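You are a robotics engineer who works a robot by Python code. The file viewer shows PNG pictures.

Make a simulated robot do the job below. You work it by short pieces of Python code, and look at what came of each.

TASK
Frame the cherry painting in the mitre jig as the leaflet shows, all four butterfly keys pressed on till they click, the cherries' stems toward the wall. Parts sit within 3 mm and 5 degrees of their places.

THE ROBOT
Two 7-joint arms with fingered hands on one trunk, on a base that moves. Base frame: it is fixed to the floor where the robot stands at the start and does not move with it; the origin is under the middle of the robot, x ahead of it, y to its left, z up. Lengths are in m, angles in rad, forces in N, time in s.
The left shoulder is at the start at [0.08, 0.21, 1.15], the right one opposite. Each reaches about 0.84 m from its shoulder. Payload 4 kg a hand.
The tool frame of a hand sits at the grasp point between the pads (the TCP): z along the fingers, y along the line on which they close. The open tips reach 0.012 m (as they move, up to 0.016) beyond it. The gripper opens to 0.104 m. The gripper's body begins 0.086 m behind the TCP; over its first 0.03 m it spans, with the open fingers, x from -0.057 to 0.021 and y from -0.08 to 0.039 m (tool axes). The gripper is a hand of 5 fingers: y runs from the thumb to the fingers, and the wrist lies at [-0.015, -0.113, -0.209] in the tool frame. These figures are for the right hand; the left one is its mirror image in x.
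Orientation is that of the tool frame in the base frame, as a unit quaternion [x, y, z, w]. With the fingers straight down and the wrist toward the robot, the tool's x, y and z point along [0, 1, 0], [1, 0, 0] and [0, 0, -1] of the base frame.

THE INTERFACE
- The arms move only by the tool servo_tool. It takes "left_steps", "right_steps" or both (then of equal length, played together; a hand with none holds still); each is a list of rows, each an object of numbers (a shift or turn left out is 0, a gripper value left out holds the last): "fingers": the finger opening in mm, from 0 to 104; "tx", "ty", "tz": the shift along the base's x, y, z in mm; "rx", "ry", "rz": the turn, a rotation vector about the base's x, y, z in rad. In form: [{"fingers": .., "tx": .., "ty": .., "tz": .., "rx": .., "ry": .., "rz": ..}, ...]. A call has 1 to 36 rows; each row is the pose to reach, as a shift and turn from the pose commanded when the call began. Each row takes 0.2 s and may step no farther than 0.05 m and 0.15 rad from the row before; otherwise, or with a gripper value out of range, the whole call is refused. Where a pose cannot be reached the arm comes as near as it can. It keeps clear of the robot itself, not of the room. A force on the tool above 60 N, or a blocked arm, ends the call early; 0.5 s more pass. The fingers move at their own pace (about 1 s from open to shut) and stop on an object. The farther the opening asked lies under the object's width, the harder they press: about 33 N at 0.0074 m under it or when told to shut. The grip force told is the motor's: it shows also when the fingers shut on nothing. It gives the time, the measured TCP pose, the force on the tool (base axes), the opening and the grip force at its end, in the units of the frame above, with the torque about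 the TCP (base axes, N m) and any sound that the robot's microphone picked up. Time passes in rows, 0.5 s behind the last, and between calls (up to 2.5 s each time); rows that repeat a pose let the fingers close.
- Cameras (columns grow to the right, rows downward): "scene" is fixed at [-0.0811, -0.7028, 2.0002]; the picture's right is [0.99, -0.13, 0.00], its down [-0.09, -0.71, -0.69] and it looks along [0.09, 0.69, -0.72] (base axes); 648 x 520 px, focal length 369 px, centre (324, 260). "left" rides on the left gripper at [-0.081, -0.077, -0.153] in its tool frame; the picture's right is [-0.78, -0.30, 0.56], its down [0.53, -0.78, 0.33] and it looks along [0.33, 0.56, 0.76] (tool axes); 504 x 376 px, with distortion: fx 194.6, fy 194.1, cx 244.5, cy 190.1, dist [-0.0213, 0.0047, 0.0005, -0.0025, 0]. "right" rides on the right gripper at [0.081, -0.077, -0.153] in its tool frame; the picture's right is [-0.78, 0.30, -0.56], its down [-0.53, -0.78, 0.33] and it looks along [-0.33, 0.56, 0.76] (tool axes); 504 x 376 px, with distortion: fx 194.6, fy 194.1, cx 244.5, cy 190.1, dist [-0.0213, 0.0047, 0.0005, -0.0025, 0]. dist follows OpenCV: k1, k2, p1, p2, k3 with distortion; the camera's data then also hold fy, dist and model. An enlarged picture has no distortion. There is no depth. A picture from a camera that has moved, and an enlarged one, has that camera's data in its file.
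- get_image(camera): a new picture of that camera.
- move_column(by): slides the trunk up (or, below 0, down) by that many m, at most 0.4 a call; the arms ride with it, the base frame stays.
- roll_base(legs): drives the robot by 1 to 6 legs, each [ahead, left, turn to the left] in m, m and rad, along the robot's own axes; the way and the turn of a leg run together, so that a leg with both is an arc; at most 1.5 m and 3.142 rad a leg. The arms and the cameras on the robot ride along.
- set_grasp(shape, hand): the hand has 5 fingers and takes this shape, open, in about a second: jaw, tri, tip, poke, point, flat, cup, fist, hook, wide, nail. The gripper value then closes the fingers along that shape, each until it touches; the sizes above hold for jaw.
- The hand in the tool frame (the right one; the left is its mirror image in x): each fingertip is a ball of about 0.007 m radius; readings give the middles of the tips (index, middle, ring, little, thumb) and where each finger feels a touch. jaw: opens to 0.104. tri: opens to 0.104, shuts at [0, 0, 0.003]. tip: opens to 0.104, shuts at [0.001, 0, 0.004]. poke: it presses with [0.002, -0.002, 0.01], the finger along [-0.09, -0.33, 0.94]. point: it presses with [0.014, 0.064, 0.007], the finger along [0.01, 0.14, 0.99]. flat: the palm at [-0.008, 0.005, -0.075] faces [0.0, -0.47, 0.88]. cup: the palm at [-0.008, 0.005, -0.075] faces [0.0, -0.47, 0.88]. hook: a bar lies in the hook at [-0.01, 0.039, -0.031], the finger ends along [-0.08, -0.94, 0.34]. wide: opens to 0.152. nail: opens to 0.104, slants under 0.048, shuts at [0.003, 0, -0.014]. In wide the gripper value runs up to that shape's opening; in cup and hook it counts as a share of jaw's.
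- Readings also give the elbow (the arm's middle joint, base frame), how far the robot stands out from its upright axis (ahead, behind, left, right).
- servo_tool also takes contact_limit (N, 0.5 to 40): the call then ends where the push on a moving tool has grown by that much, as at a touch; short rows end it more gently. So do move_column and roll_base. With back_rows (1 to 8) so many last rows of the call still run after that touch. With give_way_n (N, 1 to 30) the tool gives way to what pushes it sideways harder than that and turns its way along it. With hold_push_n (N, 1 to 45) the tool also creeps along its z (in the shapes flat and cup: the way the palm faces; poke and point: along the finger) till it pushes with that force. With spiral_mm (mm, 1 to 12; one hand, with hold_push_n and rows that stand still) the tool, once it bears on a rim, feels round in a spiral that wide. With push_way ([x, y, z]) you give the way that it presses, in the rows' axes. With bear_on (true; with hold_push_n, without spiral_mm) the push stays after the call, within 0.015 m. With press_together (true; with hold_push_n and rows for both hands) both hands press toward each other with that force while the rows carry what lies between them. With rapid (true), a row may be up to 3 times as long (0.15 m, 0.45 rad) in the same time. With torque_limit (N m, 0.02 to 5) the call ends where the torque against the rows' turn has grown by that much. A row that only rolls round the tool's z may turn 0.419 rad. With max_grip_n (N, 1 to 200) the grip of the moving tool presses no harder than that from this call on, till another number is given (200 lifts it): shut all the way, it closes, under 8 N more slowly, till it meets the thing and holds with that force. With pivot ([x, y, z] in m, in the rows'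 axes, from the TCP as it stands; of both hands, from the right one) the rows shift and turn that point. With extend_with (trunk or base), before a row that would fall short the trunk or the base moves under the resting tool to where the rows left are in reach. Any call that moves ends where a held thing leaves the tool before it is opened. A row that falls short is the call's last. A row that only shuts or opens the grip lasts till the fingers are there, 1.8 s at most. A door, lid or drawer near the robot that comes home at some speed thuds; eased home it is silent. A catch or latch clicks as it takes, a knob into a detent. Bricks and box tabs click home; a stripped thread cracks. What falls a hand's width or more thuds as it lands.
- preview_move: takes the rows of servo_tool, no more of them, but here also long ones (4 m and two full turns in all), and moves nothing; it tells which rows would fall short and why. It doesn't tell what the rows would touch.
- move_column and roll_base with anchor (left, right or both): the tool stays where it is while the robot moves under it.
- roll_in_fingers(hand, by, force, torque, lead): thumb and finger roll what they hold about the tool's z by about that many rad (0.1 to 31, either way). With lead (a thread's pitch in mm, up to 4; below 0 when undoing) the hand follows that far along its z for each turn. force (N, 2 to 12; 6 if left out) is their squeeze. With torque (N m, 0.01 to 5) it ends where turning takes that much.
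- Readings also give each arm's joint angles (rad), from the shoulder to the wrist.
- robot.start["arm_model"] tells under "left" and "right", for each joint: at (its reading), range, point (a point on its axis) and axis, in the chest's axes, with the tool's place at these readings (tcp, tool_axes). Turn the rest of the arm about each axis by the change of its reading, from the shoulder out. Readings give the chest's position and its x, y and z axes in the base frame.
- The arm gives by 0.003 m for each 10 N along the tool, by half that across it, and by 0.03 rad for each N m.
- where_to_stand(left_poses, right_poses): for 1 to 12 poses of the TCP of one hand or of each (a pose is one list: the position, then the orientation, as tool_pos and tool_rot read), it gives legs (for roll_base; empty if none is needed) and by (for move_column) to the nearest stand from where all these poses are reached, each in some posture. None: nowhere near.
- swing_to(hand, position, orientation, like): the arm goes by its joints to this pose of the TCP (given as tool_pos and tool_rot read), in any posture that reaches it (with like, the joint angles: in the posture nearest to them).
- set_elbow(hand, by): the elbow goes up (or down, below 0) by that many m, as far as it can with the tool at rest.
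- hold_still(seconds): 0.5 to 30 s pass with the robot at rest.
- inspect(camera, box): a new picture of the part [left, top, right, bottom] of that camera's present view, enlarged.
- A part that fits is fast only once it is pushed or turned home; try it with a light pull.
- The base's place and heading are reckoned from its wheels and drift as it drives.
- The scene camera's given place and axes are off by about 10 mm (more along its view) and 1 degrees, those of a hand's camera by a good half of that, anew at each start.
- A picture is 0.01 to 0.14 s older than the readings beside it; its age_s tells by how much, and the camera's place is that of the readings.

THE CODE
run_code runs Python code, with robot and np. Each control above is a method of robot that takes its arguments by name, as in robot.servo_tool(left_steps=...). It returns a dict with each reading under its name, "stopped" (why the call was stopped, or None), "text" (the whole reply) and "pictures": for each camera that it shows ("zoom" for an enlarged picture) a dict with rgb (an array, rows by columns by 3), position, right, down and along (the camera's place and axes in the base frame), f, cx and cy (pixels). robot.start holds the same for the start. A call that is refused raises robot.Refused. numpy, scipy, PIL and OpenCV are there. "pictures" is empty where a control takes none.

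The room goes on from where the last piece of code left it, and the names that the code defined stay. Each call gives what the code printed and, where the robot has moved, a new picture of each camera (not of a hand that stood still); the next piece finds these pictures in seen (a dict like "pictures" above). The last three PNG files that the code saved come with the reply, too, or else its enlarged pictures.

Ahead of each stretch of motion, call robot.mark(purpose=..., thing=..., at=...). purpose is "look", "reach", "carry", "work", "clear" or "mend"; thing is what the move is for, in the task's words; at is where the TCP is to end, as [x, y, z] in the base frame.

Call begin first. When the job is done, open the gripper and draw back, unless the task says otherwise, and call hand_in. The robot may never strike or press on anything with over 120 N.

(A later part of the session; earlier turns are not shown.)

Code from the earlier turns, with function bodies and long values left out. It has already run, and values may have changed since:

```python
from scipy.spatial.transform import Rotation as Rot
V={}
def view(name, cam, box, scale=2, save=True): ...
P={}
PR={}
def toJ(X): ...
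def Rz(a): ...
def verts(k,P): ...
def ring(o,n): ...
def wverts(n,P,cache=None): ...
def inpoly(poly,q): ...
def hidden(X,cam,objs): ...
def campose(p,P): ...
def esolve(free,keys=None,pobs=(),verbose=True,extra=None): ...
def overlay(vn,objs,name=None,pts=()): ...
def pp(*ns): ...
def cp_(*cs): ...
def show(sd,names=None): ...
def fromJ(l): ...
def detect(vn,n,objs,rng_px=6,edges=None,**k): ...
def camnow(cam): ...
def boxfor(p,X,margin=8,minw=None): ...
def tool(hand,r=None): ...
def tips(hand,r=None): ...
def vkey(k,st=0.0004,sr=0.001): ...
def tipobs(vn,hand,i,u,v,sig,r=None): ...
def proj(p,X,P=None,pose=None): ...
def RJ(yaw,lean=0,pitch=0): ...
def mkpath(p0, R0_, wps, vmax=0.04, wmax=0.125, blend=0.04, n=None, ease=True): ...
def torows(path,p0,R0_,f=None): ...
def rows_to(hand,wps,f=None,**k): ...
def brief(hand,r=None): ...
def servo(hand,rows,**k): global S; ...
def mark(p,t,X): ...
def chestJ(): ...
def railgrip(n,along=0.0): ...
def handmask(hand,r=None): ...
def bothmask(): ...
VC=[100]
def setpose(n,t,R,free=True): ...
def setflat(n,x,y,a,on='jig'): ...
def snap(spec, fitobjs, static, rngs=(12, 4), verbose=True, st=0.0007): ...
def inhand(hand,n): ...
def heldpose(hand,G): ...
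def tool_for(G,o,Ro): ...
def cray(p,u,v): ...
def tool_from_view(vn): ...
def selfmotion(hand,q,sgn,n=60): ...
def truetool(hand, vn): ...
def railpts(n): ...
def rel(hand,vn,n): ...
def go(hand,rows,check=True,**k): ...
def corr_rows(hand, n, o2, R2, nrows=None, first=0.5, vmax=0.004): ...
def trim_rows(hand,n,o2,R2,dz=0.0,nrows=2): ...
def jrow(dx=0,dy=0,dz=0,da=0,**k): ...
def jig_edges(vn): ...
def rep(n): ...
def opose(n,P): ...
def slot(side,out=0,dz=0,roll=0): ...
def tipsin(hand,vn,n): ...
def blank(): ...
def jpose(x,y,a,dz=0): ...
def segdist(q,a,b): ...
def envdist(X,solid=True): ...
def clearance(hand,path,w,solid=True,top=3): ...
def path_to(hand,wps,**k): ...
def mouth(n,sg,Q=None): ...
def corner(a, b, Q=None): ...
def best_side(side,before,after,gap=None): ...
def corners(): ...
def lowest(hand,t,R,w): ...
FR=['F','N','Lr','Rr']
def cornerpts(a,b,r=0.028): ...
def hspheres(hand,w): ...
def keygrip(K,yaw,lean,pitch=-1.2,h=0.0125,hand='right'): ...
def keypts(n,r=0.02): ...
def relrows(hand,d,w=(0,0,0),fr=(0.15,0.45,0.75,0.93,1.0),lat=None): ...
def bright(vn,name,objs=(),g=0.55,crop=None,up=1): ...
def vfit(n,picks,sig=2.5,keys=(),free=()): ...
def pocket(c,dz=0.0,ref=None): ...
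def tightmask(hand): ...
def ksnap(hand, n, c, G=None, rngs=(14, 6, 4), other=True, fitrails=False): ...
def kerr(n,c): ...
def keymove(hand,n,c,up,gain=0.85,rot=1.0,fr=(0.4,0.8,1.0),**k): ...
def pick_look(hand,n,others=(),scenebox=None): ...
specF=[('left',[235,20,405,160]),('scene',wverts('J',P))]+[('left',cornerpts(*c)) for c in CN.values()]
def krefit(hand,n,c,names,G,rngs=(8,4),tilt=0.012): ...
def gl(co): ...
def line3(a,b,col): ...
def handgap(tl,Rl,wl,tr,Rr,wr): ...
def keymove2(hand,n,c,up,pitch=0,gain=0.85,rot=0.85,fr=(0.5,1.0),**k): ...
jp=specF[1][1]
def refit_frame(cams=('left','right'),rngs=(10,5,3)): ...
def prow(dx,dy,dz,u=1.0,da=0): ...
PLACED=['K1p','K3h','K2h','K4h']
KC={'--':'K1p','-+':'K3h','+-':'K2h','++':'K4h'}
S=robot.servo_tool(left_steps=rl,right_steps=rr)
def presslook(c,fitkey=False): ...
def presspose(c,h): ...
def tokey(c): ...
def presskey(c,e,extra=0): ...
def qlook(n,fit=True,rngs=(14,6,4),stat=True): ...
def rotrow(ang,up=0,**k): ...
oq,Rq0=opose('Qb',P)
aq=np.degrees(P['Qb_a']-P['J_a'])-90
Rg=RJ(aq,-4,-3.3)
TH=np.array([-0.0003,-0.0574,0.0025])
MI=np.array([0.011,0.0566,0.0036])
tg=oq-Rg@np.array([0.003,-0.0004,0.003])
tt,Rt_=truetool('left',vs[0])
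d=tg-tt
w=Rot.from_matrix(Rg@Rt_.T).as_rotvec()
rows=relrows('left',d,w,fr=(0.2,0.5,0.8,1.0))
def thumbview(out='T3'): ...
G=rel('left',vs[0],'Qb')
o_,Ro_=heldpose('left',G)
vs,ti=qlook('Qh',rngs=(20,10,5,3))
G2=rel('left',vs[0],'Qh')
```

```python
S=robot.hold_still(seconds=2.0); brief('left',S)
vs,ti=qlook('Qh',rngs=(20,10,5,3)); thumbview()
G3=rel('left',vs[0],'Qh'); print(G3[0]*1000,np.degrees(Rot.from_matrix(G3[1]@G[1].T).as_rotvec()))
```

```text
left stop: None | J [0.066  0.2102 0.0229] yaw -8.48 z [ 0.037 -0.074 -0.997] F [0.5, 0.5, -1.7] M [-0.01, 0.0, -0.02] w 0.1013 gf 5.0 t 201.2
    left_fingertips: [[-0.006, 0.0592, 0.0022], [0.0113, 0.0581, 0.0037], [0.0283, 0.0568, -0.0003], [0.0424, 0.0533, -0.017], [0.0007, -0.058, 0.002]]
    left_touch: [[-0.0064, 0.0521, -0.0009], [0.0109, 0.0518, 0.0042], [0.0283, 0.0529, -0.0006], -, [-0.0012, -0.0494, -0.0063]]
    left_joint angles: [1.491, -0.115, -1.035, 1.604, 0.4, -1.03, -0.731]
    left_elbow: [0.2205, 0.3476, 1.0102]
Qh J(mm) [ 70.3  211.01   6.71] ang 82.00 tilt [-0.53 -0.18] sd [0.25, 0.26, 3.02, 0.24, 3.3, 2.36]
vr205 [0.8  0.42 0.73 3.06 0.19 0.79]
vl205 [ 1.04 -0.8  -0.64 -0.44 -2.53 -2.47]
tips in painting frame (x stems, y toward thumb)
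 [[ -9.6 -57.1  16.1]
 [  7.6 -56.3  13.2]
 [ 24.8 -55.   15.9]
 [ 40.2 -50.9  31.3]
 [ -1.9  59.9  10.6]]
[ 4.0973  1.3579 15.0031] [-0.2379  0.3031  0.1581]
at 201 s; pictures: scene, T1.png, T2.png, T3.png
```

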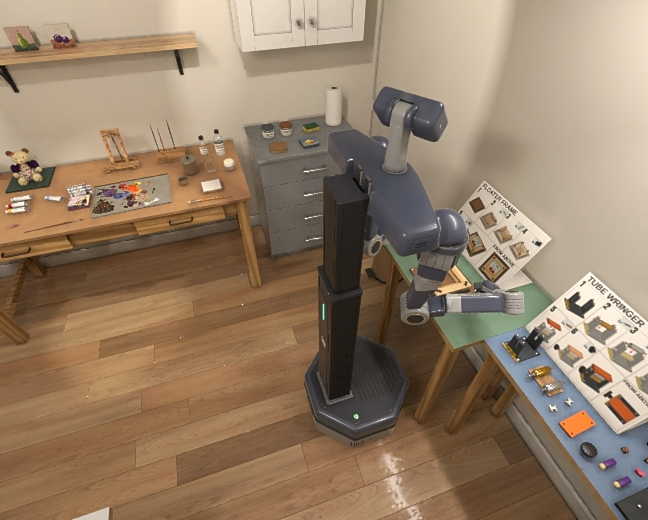

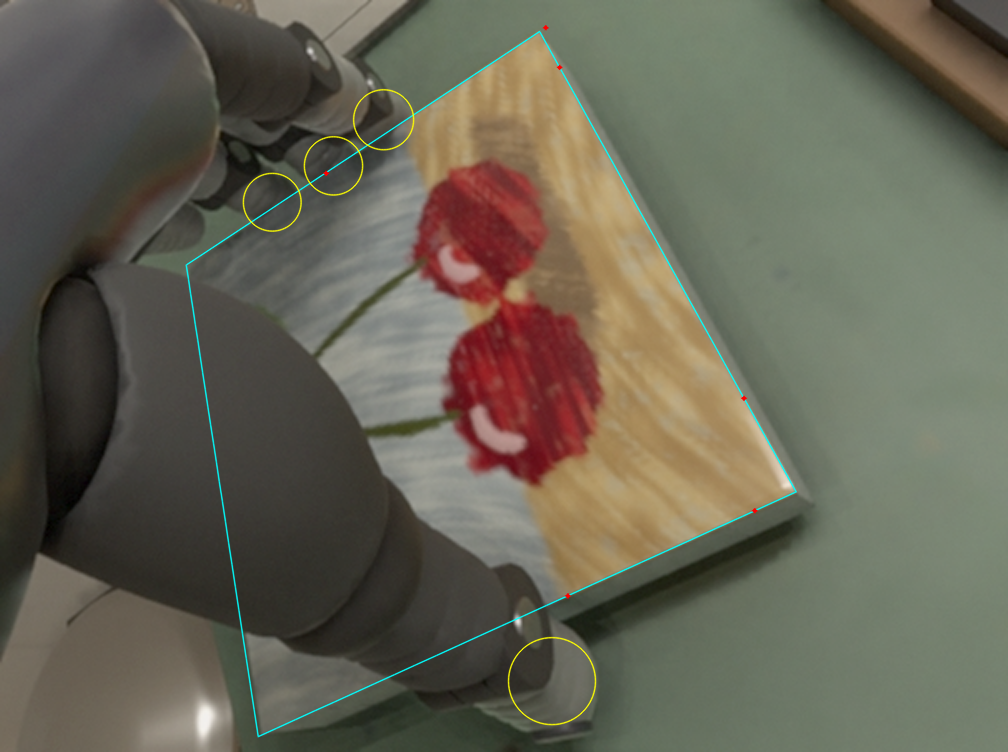

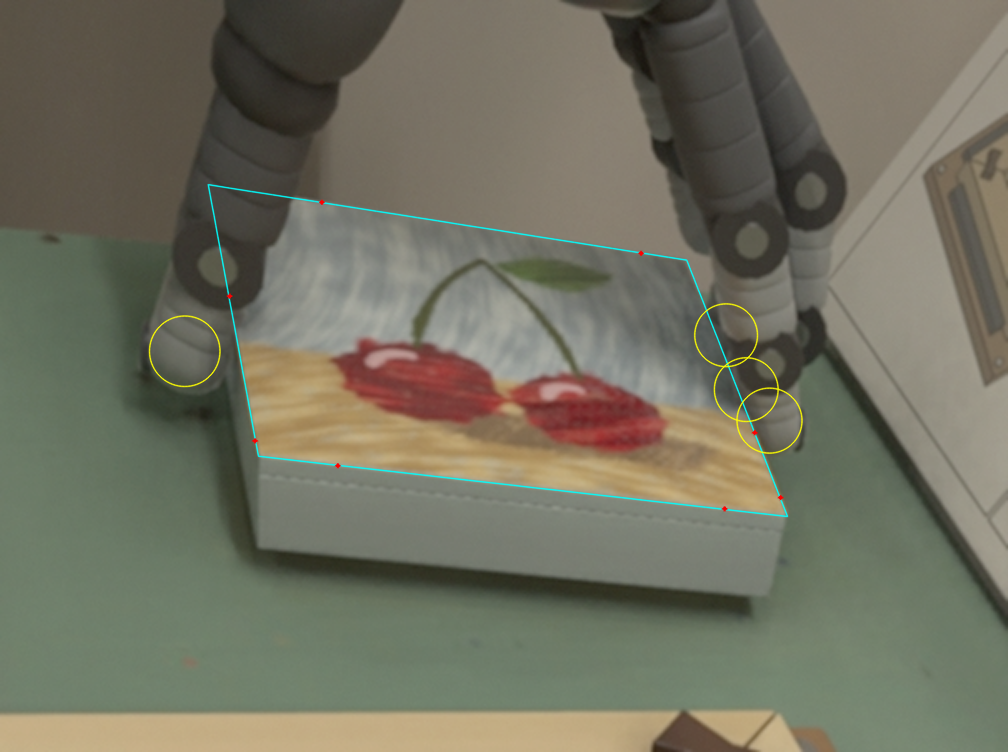

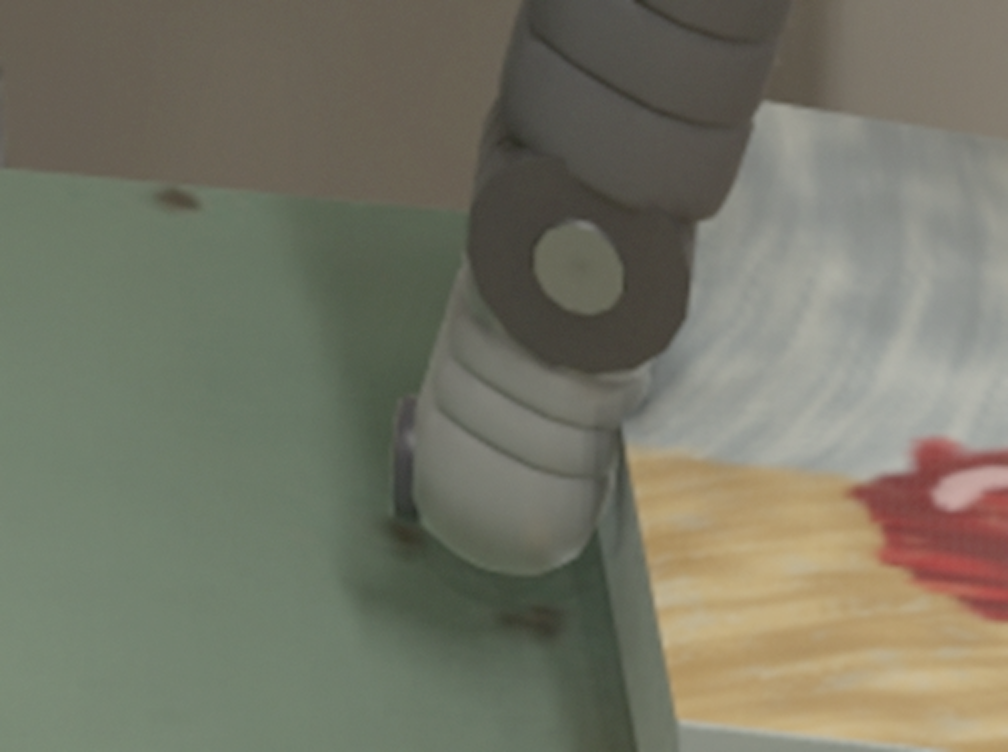

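```python
G=G3
def framec():
    O={n_:opose(n_,P)[0] for n_ in FR}; a=P['J_a']+np.mean([((P[n_+'_a']-P['J_a']+np.pi/4)%(np.pi/2))-np.pi/4 for n_ in FR]); R=Rz(a)
    cx=R[:,0]@(O['F']+O['N'])/2; cy=R[:,1]@(O['Lr']+O['Rr'])/2
    return np.r_[(R[:,0]*cx+R[:,1]*cy)[:2],P['zt']+0.031],R
def qerr(n):
    o,Ro=opose(n,P); X,Rf=framec(); e=Rf.T@(o-X)*1000; w=np.degrees(Rot.from_matrix(Rf.T@Ro).as_rotvec())
    print('painting vs frame: x %.2f y %.2f up %.2f | roll %.2f pitch %.2f yaw %.2f'%(*e,*w)); return e,w
Xf,Rf=framec(); print(toJ(Xf),{k_:round(v_*1000,2) for k_,v_ in P.items() if k_ in('L','W','H','WL','HL','RL','RW','RH')})
tp,Rt=tool_for(G,Xf+[0,0,0.005],Rf); ta,Ra=tool('left'); wv=Rot.from_matrix(Rt@Ra.T).as_rotvec(); print(np.degrees(wv))
RI=lambda u:Rot.from_rotvec(u*wv).as_matrix()@Ra
hz=tp[2]+0.014
wps=[(np.r_[ta[:2]+0.04*(tp-ta)[:2],hz-0.012],RI(0.08)),(np.r_[ta[:2]+0.22*(tp-ta)[:2],hz],RI(0.27)),(np.r_[tp[:2],hz],Rt),(tp,Rt)]
path=path_to('left',wps,blend=0.012,vmax=0.016,wmax=0.10)
print(len(path),clearance('left',path,102,top=2),min(handgap(t_,R_,102,*tool('right'),0) for t_,R_ in path))
print([(toJ(t_+R_@G[0])*1000).round().tolist() for t_,R_ in path])
rows=torows(path,ta,Ra); print(robot.preview_move(left_steps=rows)['text'].split('\n')[0])
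```

```text
[ 0.0002 -0.0007  0.031 ] {'H': 18.8, 'W': 29.93, 'L': 164.35}
[ -0.199    0.4266 -81.807 ]
19 [(35.1, 'leaf1', 'mDIP', 0), (240.7, 'wall', 'mDIP', 0)] (89.5, 'mPIP', 'iDIP')
[[68.0, 212.0, 12.0], [67.0, 208.0, 25.0], [65.0, 201.0, 37.0], [62.0, 190.0, 43.0], [58.0, 177.0, 47.0], [53.0, 163.0, 49.0], [49.0, 148.0, 50.0], [44.0, 134.0, 50.0], [40.0, 119.0, 50.0], [35.0, 105.0, 50.0], [30.0, 90.0, 50.0], [26.0, 76.0, 50.0], [21.0, 61.0, 50.0], [16.0, 47.0, 50.0], [11.0, 32.0, 50.0], [6.0, 18.0, 50.0], [2.0, 5.0, 48.0], [0.0, -1.0, 41.0], [0.0, -1.0, 36.0]]
every row is in reach
at 201 s; pictures: scene
```

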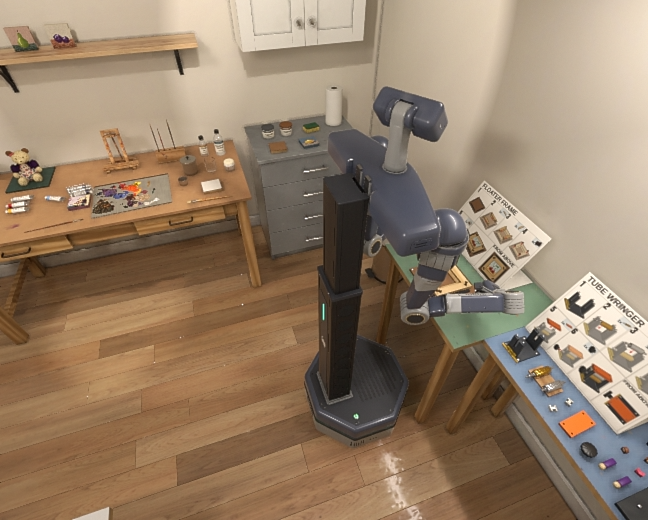

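```python
mark('carry','cherry painting',tp)
servo('left',rows)
o_,Ro_=heldpose('left',G); setpose('Qh',o_,Ro_)
def qsnap(n,rngs=(20,10,5,3),fit=True):
    qp=wverts(n,P); spec=[('left',jp),('left',qp),('right',jp),('right',qp)]
    for q_ in ('rx','ry'): PR[f'{n}_{q_}']=(P[f'{n}_{q_}'],0.05)
    snap(spec,[n],['J']+FR,rngs,False); vs=[k_ for k_ in V if k_[1:-1]==str(VC[0])]; qerr(n)
    bright(vs[1],'T1',[n]+FR,g=0.7); bright(vs[3],'T2',[n]+FR,g=0.7); return vs
vs=qsnap('Qh')
G4=rel('left',vs[0],'Qh'); print(G4[0]*1000,np.degrees(Rot.from_matrix(G4[1]@G[1].T).as_rotvec()))
```

```text
left stop: None | J [-0.0017  0.0004  0.0506] yaw -90.06 z [-0.078 -0.05  -0.996] F [0.2, 0.1, -1.1] M [-0.02, 0.01, 0.02] w 0.1023 gf 5.2 t 205.4
    left_fingertips: [[-0.0075, 0.0583, 0.0021], [0.0114, 0.0577, 0.0045], [0.0283, 0.0568, -0.0003], [0.0424, 0.0533, -0.017], [0.0003, -0.058, 0.0022]]
    left_touch: [[-0.0061, 0.0519, -0.0015], [0.0115, 0.0518, 0.0042], [0.0284, 0.0507, -0.0004], -, [-0.0005, -0.0504, -0.0049]]
    left_joint angles: [0.82, 0.396, -1.283, 1.47, 1.044, -1.36, -1.169]
    left_elbow: [0.2695, 0.4968, 1.0264]
    left joints allow a turn about the tool's z of: [2.443, -3.491]
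Qh J(mm) [ 1.54 -1.43 35.44] ang 0.71 tilt [0.17 0.39] sd [0.16, 0.14, 2.31, 0.17, 2.1, 4.18]
vr206 [ 0.66  0.48  0.74  2.96 -0.43  0.68]
vl206 [-0.14 -1.08 -0.59  0.06 -4.73  0.98]
painting vs frame: x 1.32 y -0.72 up 4.44 | roll 0.17 pitch 0.39 yaw 0.51
[ 4.2037  0.6953 14.6606] [ 0.5547 -0.407  -0.2649]
at 205 s; pictures: scene, left, T1.png, T2.png
```

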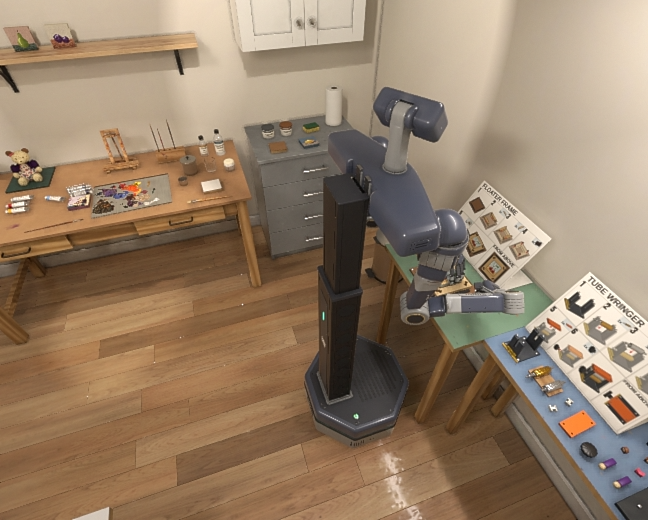

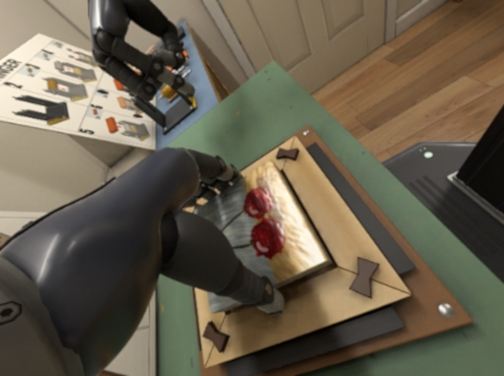

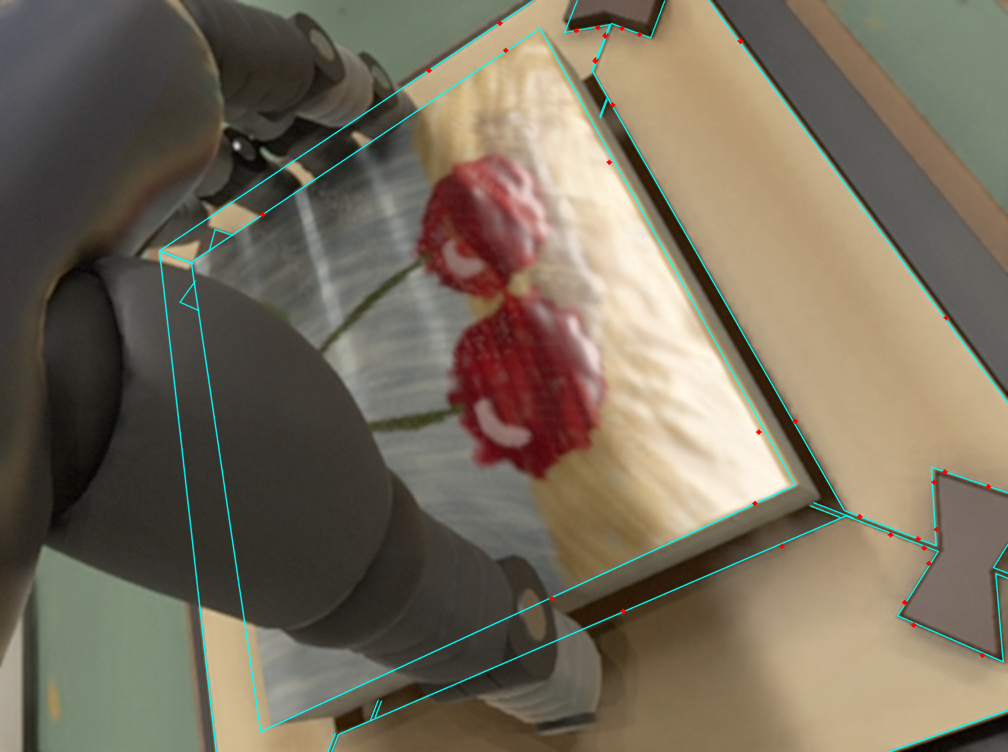

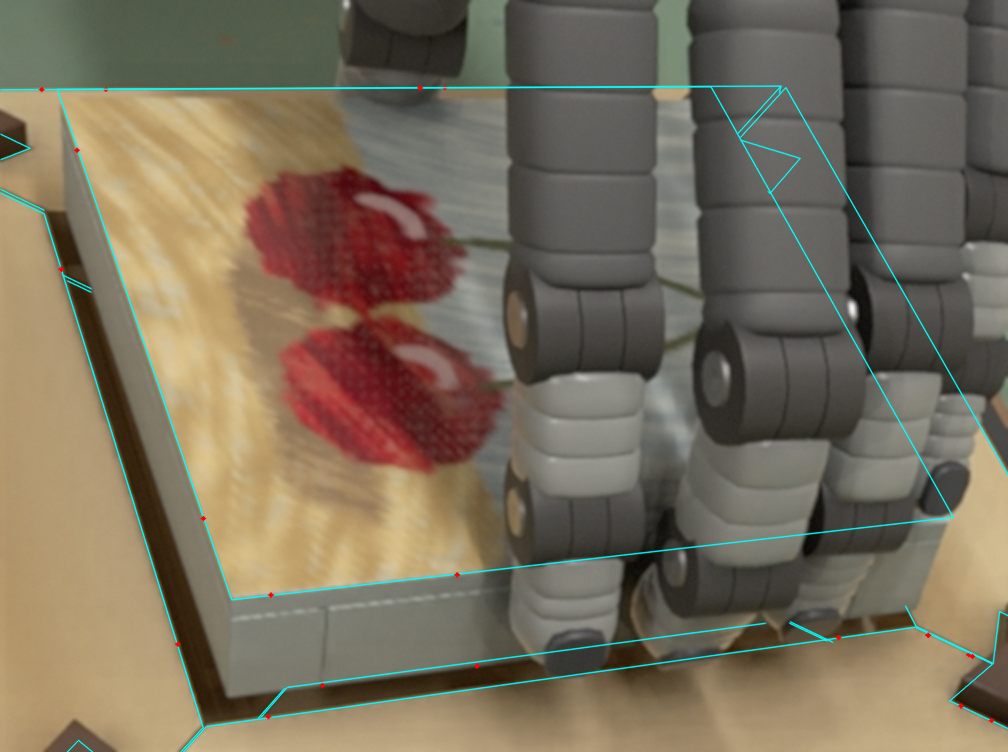

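```python
print((verts('Qh',P)*1000).round() if 'verts' in globals() else None)
o_,Ro_=opose('Qh',P); LV=((wverts('Qh',P)-o_)@Ro_*1000).round(); print(LV)
bright(vs[1],'T1',[],g=0.6); bright(vs[3],'T2',[],g=0.6)
```

```text
Traceback (most recent call last):
  File "code162", line 1, in <module>
    print((verts('Qh',P)*1000).round() if 'verts' in globals() else None)
           ~~~~~^^^^^^^^
KeyError: 'Qh'
at 205 s; pictures: none, as the robot has not moved
```

```python
o_,Ro_=opose('Qh',P); LV=((wverts('Qh',P)-o_)@Ro_*1000).round(); print(LV)
bright(vs[1],'T1',[],g=0.6); bright(vs[3],'T2',[],g=0.6)
```

```text
[[-51. -51.  19.]
 [ 51. -51.  19.]
 [ 51.  51.  19.]
 [-51.  51.  19.]
 [-51. -51.  -0.]
 [ 51. -51.   0.]
 [ 51.  51.   0.]
 [-51.  51.  -0.]]
at 205 s; pictures: T1.png, T2.png
```

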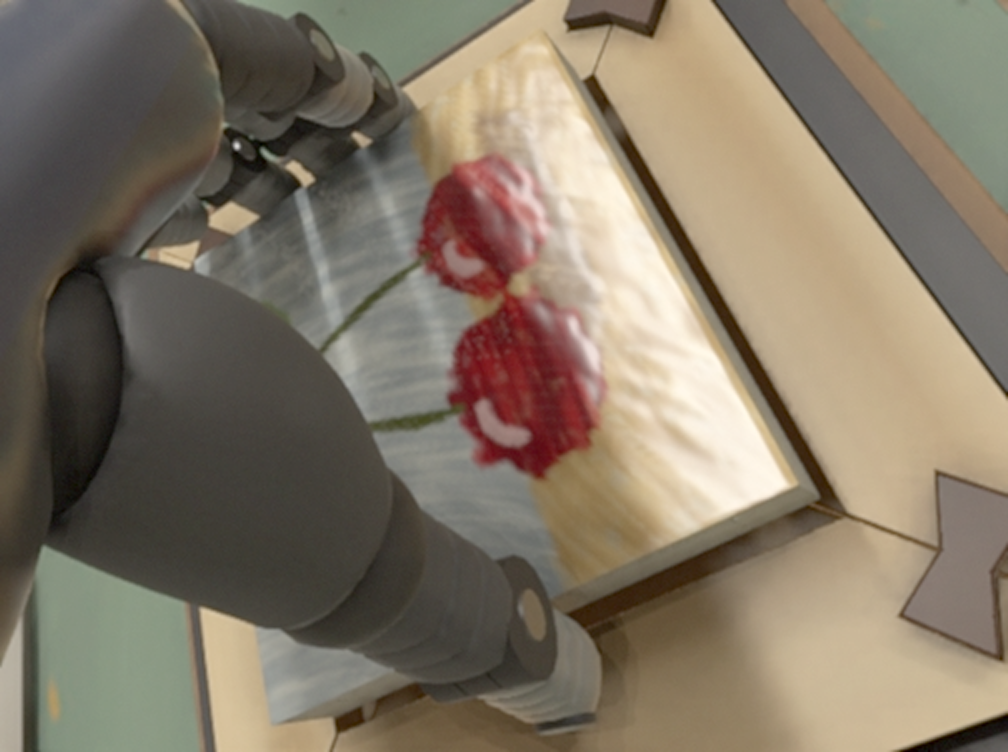

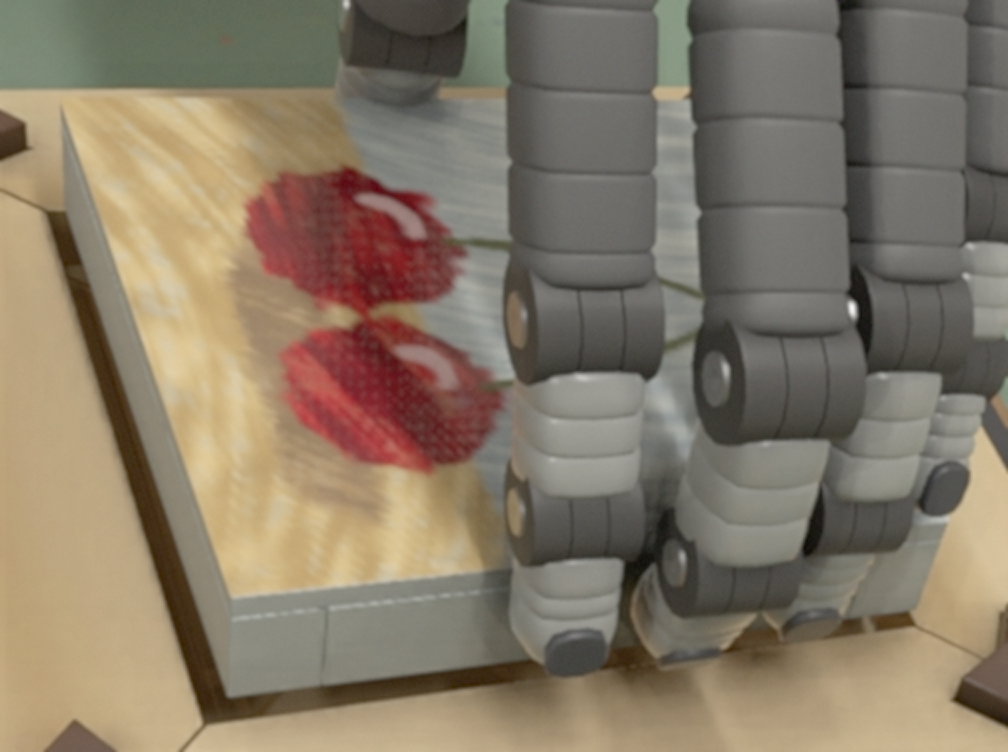

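```python
vfit('Qh',{vs[1]:{0:(543,30),1:(193,262),2:(271,724),3:(799,485),7:(820,497)},vs[3]:{0:(231,599),3:(61,98),1:(949,516),4:(226,697),5:(916,609)}},sig=2.0)
e,w_=qerr('Qh')
G=rel('left',vs[0],'Qh'); print(G[0]*1000,np.degrees(Rot.from_matrix(G[1]@G3[1].T).as_rotvec()))
```

```text
Qh J(mm) [ 1.11 -1.82 34.31] ang 0.68 tilt [-0.86  0.9 ]
res [('0', [-3.0, -3.0]), ('1', [1.0, 0.0]), ('2', [-1.0, 5.0]), ('3', [-1.0, 0.0]), ('7', [0.0, 2.0]), ('0', [-2.0, -1.0]), ('3', [-5.0, 0.0]), ('1', [1.0, 5.0]), ('4', [0.0, 1.0]), ('5', [2.0, -0.0])] sd [0.14, 0.21, 2.19, 0.22, 3.98, 3.8]
painting vs frame: x 0.89 y -1.11 up 3.31 | roll -0.87 pitch 0.90 yaw 0.49
[ 3.8618  1.0262 15.8366] [-0.4764 -0.904  -0.1848]
at 205 s; pictures: none, as the robot has not moved
```

```python
o_,Ro_=opose('Qh',P); Xf,Rf=framec(); t_=truetool('left',vs[0])[0]
w=Rot.from_matrix(Rf@Ro_.T).as_rotvec()*0.85; dR=Rot.from_rotvec(w).as_matrix(); dp=(dR@(t_-o_)-(t_-o_))*1000
mark('carry','cherry painting',tool('left')[0]+[0,0,-0.005])
servo('left',[prow(-0.6,0.7,-0.3,0.7),prow(-0.85,1.0,-1.5),prow(-0.85,1.0,-3.2),prow(-0.85,1.0,-4.8)],contact_limit=3)
o_,Ro_=heldpose('left',G); setpose('Qh',o_,Ro_)
vs=qsnap('Qh',rngs=(6,4,3)); bright(vs[1],'T1',['Qh'],g=0.6); bright(vs[3],'T2',['Qh'],g=0.6)
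```

```text
left stop: None | J [-0.002   0.0031  0.0458] yaw -90.46 z [-0.066 -0.033 -0.997] F [0.8, -0.2, 0.3] M [0.0, 0.04, 0.0] w 0.1022 gf 5.2 t 206.5
    left_fingertips: [[-0.0075, 0.0583, 0.0021], [0.0114, 0.0577, 0.0045], [0.0283, 0.0568, -0.0003], [0.0424, 0.0533, -0.017], [0.0003, -0.058, 0.0022]]
    left_touch: [[-0.0074, 0.0526, -0.0009], [0.0114, 0.0521, 0.004], [0.0284, 0.0511, -0.0001], -, [0.0003, -0.0499, -0.0053]]
    left_joint angles: [0.827, 0.389, -1.293, 1.47, 1.023, -1.354, -1.182]
    left_elbow: [0.268, 0.4981, 1.0246]
    left joints allow a turn about the tool's z of: [2.443, -1.92]
Qh J(mm) [ 0.35  1.07 32.29] ang 0.50 tilt [2.07 0.23] sd [0.14, 0.14, 1.87, 0.23, 4.08, 4.69]
vl207 [ 0.08 -1.5  -0.15 -0.11 -2.02  0.2 ]
vr207 [ 0.58  0.37  0.43  3.73 -0.21  0.32]
painting vs frame: x 0.14 y 1.78 up 1.29 | roll 2.07 pitch 0.23 yaw 0.30
at 207 s; pictures: scene, left, T1.png, T2.png
```

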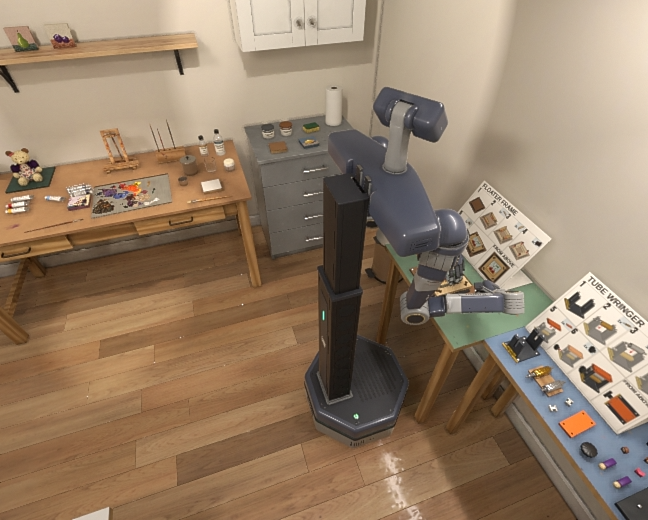

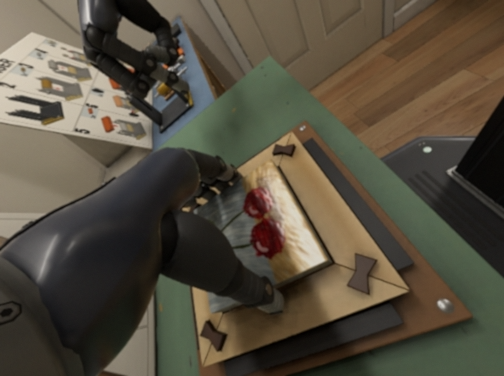

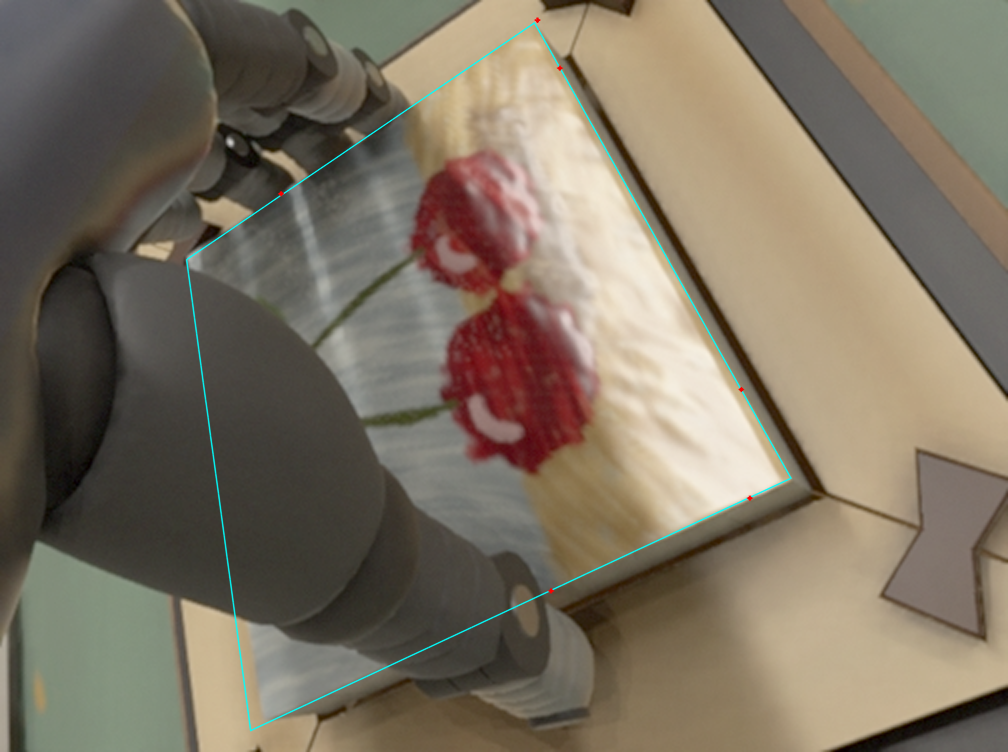

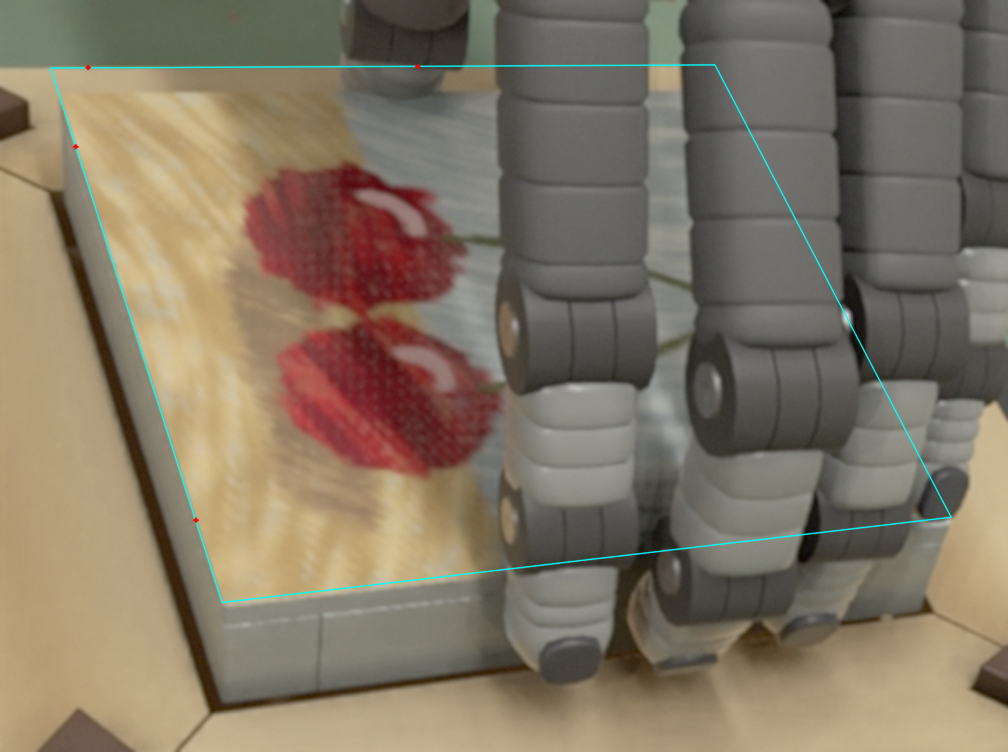

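```python
vfit('Qh',{vs[1]:{0:(536,25),1:(187,259),2:(261,719),3:(791,479),7:(811,491)},vs[3]:{0:(223,604),3:(61,93),1:(947,520),4:(220,702),5:(922,611)}},sig=2.0)
e,w_=qerr('Qh')
t_,R_=truetool('left',vs[0]); print([(toJ(x)*1000).round(1) for x in np.array(S['left_fingertips'])@R_.T+t_])
```

```text
Qh J(mm) [ 0.6  -0.47 30.21] ang 0.09 tilt [-0.18  0.35]
res [('0', [-3.0, -4.0]), ('1', [-1.0, -4.0]), ('2', [1.0, 3.0]), ('3', [-1.0, 1.0]), ('7', [1.0, 3.0]), ('0', [-1.0, 1.0]), ('3', [-4.0, -0.0]), ('1', [6.0, 4.0]), ('4', [1.0, 1.0]), ('5', [-0.0, -1.0])] sd [0.15, 0.25, 2.39, 0.25, 4.16, 3.87]
painting vs frame: x 0.39 y 0.24 up -0.79 | roll -0.18 pitch 0.35 yaw -0.10
[array([-10.1, -56.8,  46.5]), array([  8.6, -56.4,  42.9]), array([ 25.8, -55.5,  46.5]), array([ 40.9, -51.5,  62.1]), array([-1.6, 59.4, 41.5])]
at 207 s; pictures: none, as the robot has not moved
```

```python
mark('carry','cherry painting',tool('left')[0]+[0,0,-0.0025])
servo('left',[jrow(-0.1,0,-1.3),jrow(-0.2,0,-2.5),jrow(-0.2,0,-2.5,fingers=101),jrow(-0.2,0,-2.5,fingers=105),jrow(-0.2,0,-2.5,fingers=109),jrow(-0.2,0,-2,fingers=114)])
Xf,Rf=framec(); setpose('Qh',Xf+[0,0,-0.0111],Rf)
vs=qsnap('Qh',rngs=(8,4,3)); bright(vs[1],'T1',['Qh'],g=0.6); bright(vs[3],'T2',['Qh'],g=0.6)
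```

```text
left stop: None | J [-0.003   0.0007  0.0432] yaw -90.46 z [-0.066 -0.033 -0.997] F [-0.5, -0.4, 0.0] M [-0.02, 0.0, -0.02] w 0.1139 gf 0.0 t 208.4
    left_fingertips: [[-0.0072, 0.0631, 0.0004], [0.01, 0.0642, 0.0007], [0.0284, 0.0632, -0.0014], [0.0448, 0.0618, -0.0213], [0.0, -0.0651, -0.0011]]
    left_joint angles: [0.827, 0.384, -1.295, 1.464, 1.021, -1.351, -1.187]
    left_elbow: [0.2682, 0.4956, 1.0247]
    left joints allow a turn about the tool's z of: [2.443, -1.92]
Qh J(mm) [ 0.52  0.2  20.32] ang 0.85 tilt [-0.02 -0.06] sd [0.12, 0.12, 1.77, 0.15, 2.18, 3.65]
vl208 [-0.52 -0.27 -0.76  1.16 -0.15  1.66]
vr208 [0.6  0.41 0.36 3.6  0.25 0.19]
painting vs frame: x 0.31 y 0.91 up -10.68 | roll -0.02 pitch -0.06 yaw 0.65
at 208 s; pictures: scene, left, T1.png, T2.png
```

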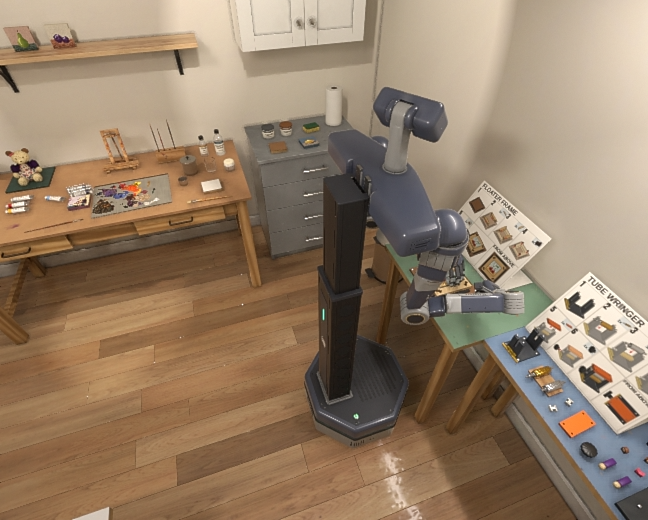

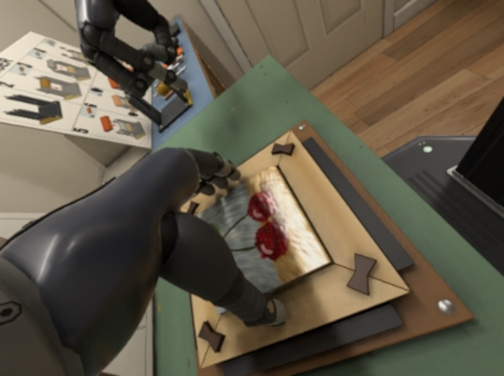

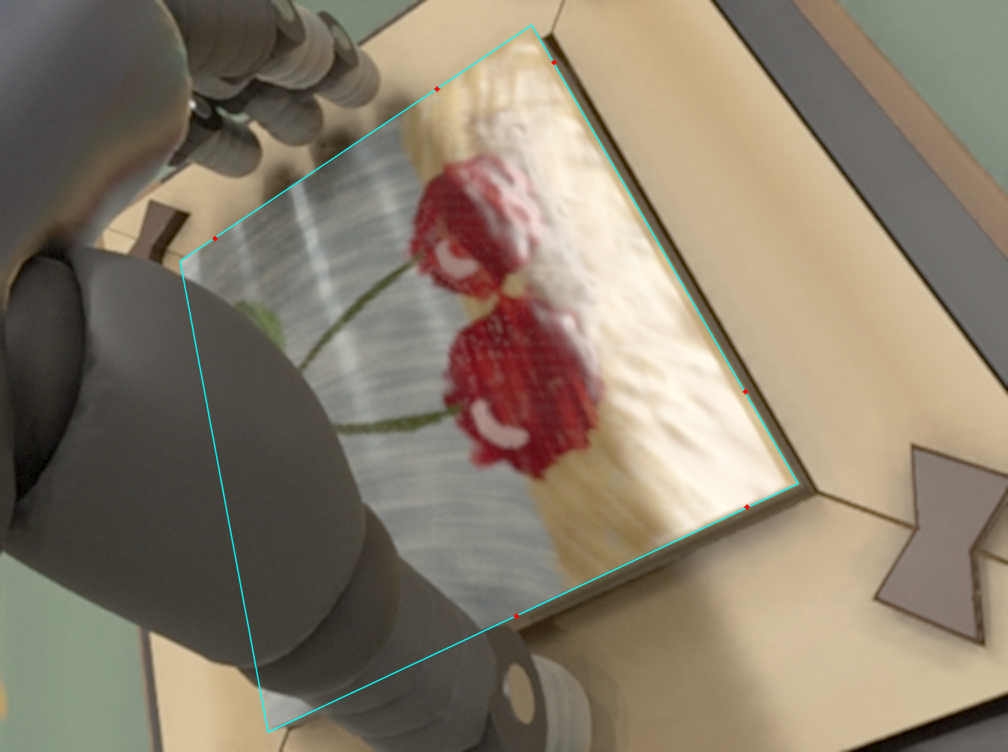

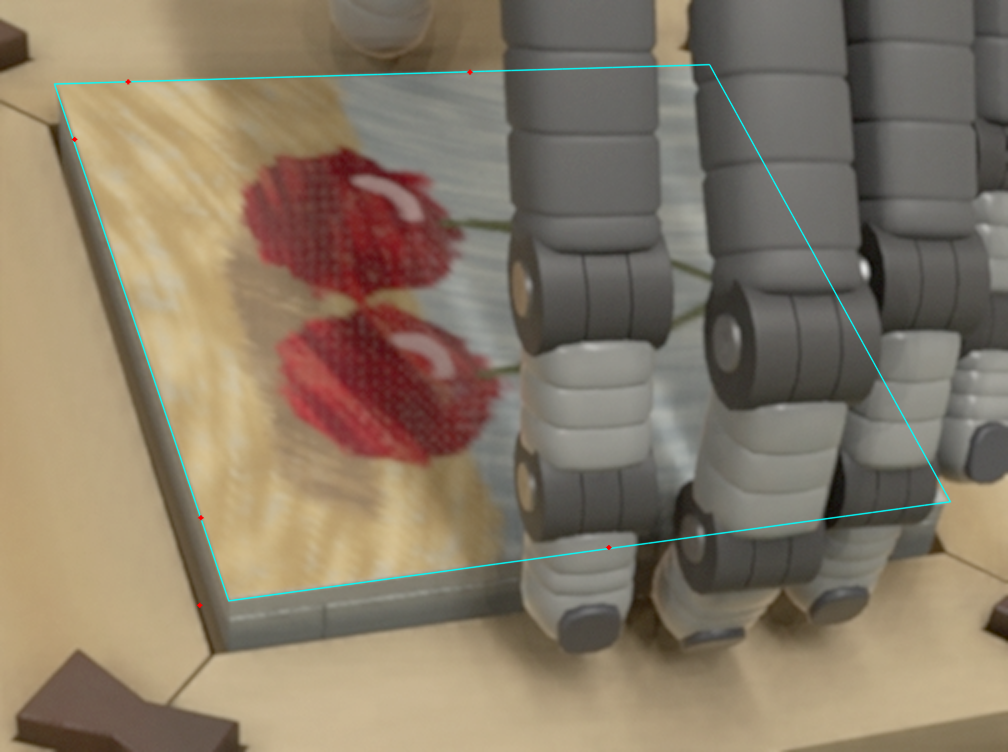

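```python
ta,Ra=tool('left'); hl,Rhl=fromJ((-0.045,0.17,0.145)),RJ(-62,-4,-3)
path=path_to('left',[(ta+[0,0,0.05],Ra),(hl,Rhl)],blend=0.025,vmax=0.04); print(len(path),clearance('left',path,114,top=1))
mark('clear','cherry painting',hl); go('left',torows(path,ta,Ra))
mark('clear','butterfly key',tool('right')[0])
r_=robot.set_grasp(shape='jaw',hand='right'); S.update(r_); print(r_['stopped'],r_['right_grip_width'])
spec=[]
for cam in ('left','right'):
    spec+=[(cam,jp),(cam,wverts('Qh',P))]+[(cam,specF[i][1]) for i in (2,3,4,5)]
for k_ in PLACED:
    for q_ in ('rx','ry'): PR[f'{k_}_{q_}']=(0,0.02)
snap(spec,FR+['Qh']+PLACED,['J'],(12,6,3),False); corners(); qerr('Qh')
for c,k_ in KC.items(): print(c,end=' '); kerr(k_,c)
vs=[k_ for k_ in V if k_[1:-1]==str(VC[0])]
bright(vs[0],'T1',[],g=0.8); bright(vs[6],'T2',[],g=0.8); view('T3','scene',[380,170,600,335],2)
```

```text
8 [(148.2, 'leaf1', 'lPIP', 0)]
left stop: None | J [-0.0454  0.1725  0.1451] yaw -61.99 z [-0.033 -0.083 -0.996] F [-0.3, 0.3, 0.8] M [-0.01, -0.03, 0.04] w 0.1131 gf 0.0 t 210.4
    left_fingertips: [[-0.0072, 0.0631, 0.0004], [0.01, 0.0642, 0.0007], [0.0284, 0.0632, -0.0014], [0.0448, 0.0618, -0.0213], [0.0, -0.0651, -0.0011]]
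    left_joint angles: [1.684, 0.08, -1.199, 1.953, 0.841, -1.909, -1.23]
    left_elbow: [0.2099, 0.4001, 1.0107]
    left joints allow a turn about the tool's z of: [3.142, -2.967]
None 0.0974
Traceback (most recent call last):
  File "code168", line 11, in <module>
    snap(spec,FR+['Qh']+PLACED,['J'],(12,6,3),False); corners(); qerr('Qh')
    ~~~~^^^^^^^^^^^^^^^^^^^^^^^^^^^^^^^^^^^^^^^^^^^^
IndexError: string index out of range
at 215 s; pictures: scene, right, left, 1023_zoom.png, 1024_zoom.png, 1025_zoom.png
```

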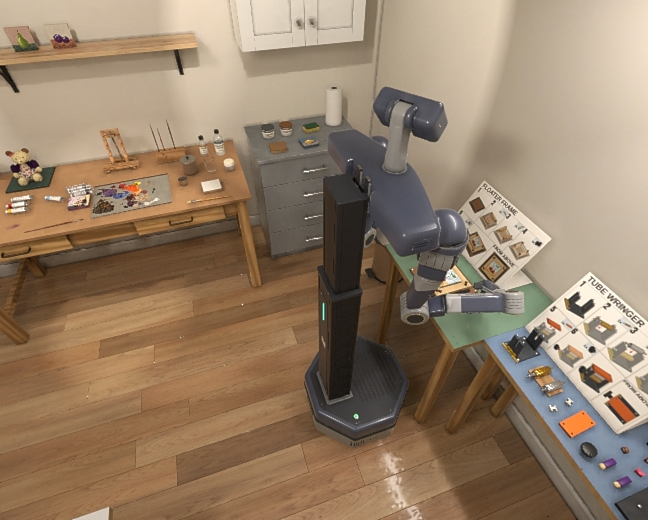

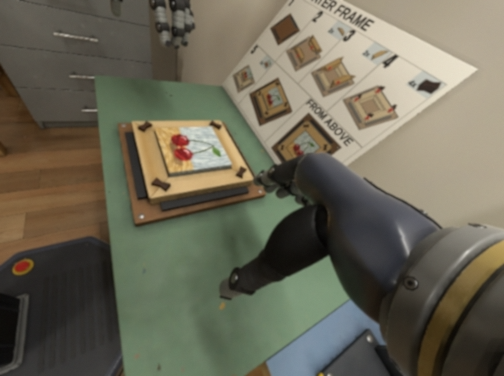

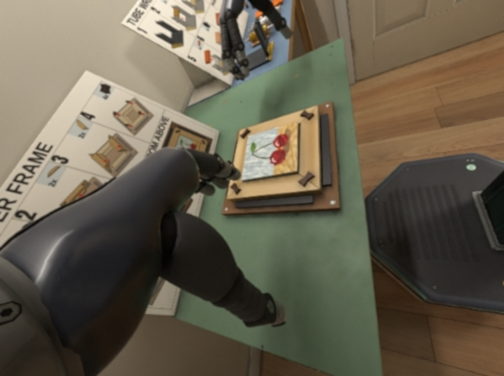

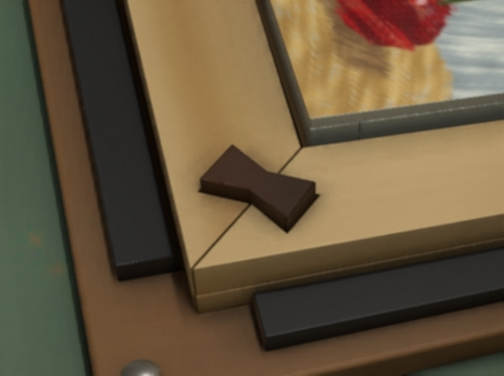

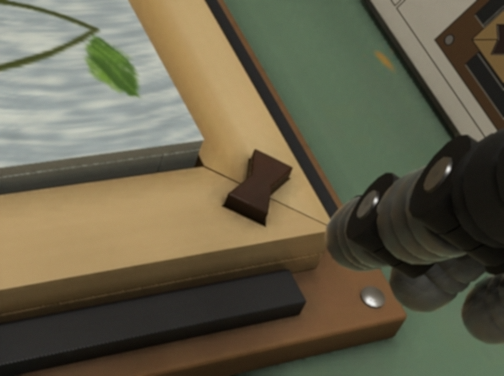

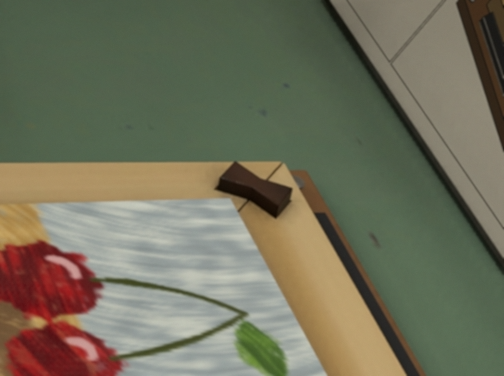

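```python
spec=[]
for cam in ('left','right'): spec+=[(cam,jp)]+[(cam,specF[i][1]) for i in (2,3,4,5)]
snap(spec,FR+['Qh']+PLACED,['J'],(12,6,3),False); corners(); qerr('Qh')
for c,k_ in KC.items(): print(c,end=' '); kerr(k_,c)
vs=[k_ for k_ in V if k_[1:-1]==str(VC[0])]
bright(vs[0],'T1',[],g=0.8); view('T2','right',[110,50,350,230],2); view('T3','scene',[400,170,648,420],2)
```

```text
F J(mm) [82.82  0.39 12.2 ] ang 90.07 tilt [0. 0.] sd [0.08, 0.11, 1.17]
N J(mm) [-82.42  -0.19  12.2 ] ang -89.82 tilt [0. 0.] sd [0.05, 0.09, 0.74]
Lr J(mm) [-0.15 82.88 12.2 ] ang -179.90 tilt [0. 0.] sd [0.1, 0.07, 1.03]
Rr J(mm) [  0.65 -82.36  12.2 ] ang 0.31 tilt [0. 0.] sd [0.08, 0.08, 1.1]
Qh J(mm) [ 0.51  1.13 20.26] ang 0.78 tilt [-0.05  0.04] sd [0.07, 0.08, 1.23, 0.07, 1.21, 1.45]
K1p J(mm) [-64.19 -64.53  20.48] ang -43.19 tilt [ 0.21 -0.29] sd [0.17, 0.22, 8.22, 0.09, 13.24, 8.82]
K3h J(mm) [-64.37  64.55  20.27] ang 44.57 tilt [ 0.28 -0.04] sd [0.19, 0.19, 7.81, 0.09, 12.71, 8.56]
K2h J(mm) [ 64.41 -63.97  20.52] ang 45.23 tilt [-0.14 -0.3 ] sd [0.25, 0.23, 13.48, 0.13, 14.74, 9.65]
K4h J(mm) [64.89 64.87 20.12] ang -42.97 tilt [0.36 0.44] sd [0.24, 0.28, 15.37, 0.14, 14.69, 12.27]
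vl210 [-0.62  0.1   0.62  1.45 -0.72 -2.82]
vr210 [0.61 1.2  0.77 2.8  0.04 1.28]
shear,gap {('N', 'Rr'): (-0.14, 0.71), ('Rr', 'F'): (-0.03, 0.27), ('F', 'Lr'): (-0.17, 0.8), ('Lr', 'N'): (-0.28, 0.74)}
painting vs frame: x 0.31 y 0.87 up -10.74 | roll -0.05 pitch 0.04 yaw 0.61
-- key vs pocket: along -0.18 across -0.13 up -10.52 | roll 0.2 pitch -0.3 yaw 1.4 | in J [ -0.22   0.03 -10.52]
-+ key vs pocket: along 0.17 across -0.04 up -10.73 | roll 0.3 pitch -0.0 yaw -1.0 | in J [  0.14   0.09 -10.73]
+- key vs pocket: along -0.32 across 0.32 up -10.48 | roll -0.1 pitch -0.3 yaw -0.0 | in J [ -0.45  -0.   -10.48]
++ key vs pocket: along 0.28 across 0.34 up -10.88 | roll 0.4 pitch 0.4 yaw 1.7 | in J [  0.44   0.05 -10.88]
at 223 s; pictures: T1.png, T2.png, T3.png
```

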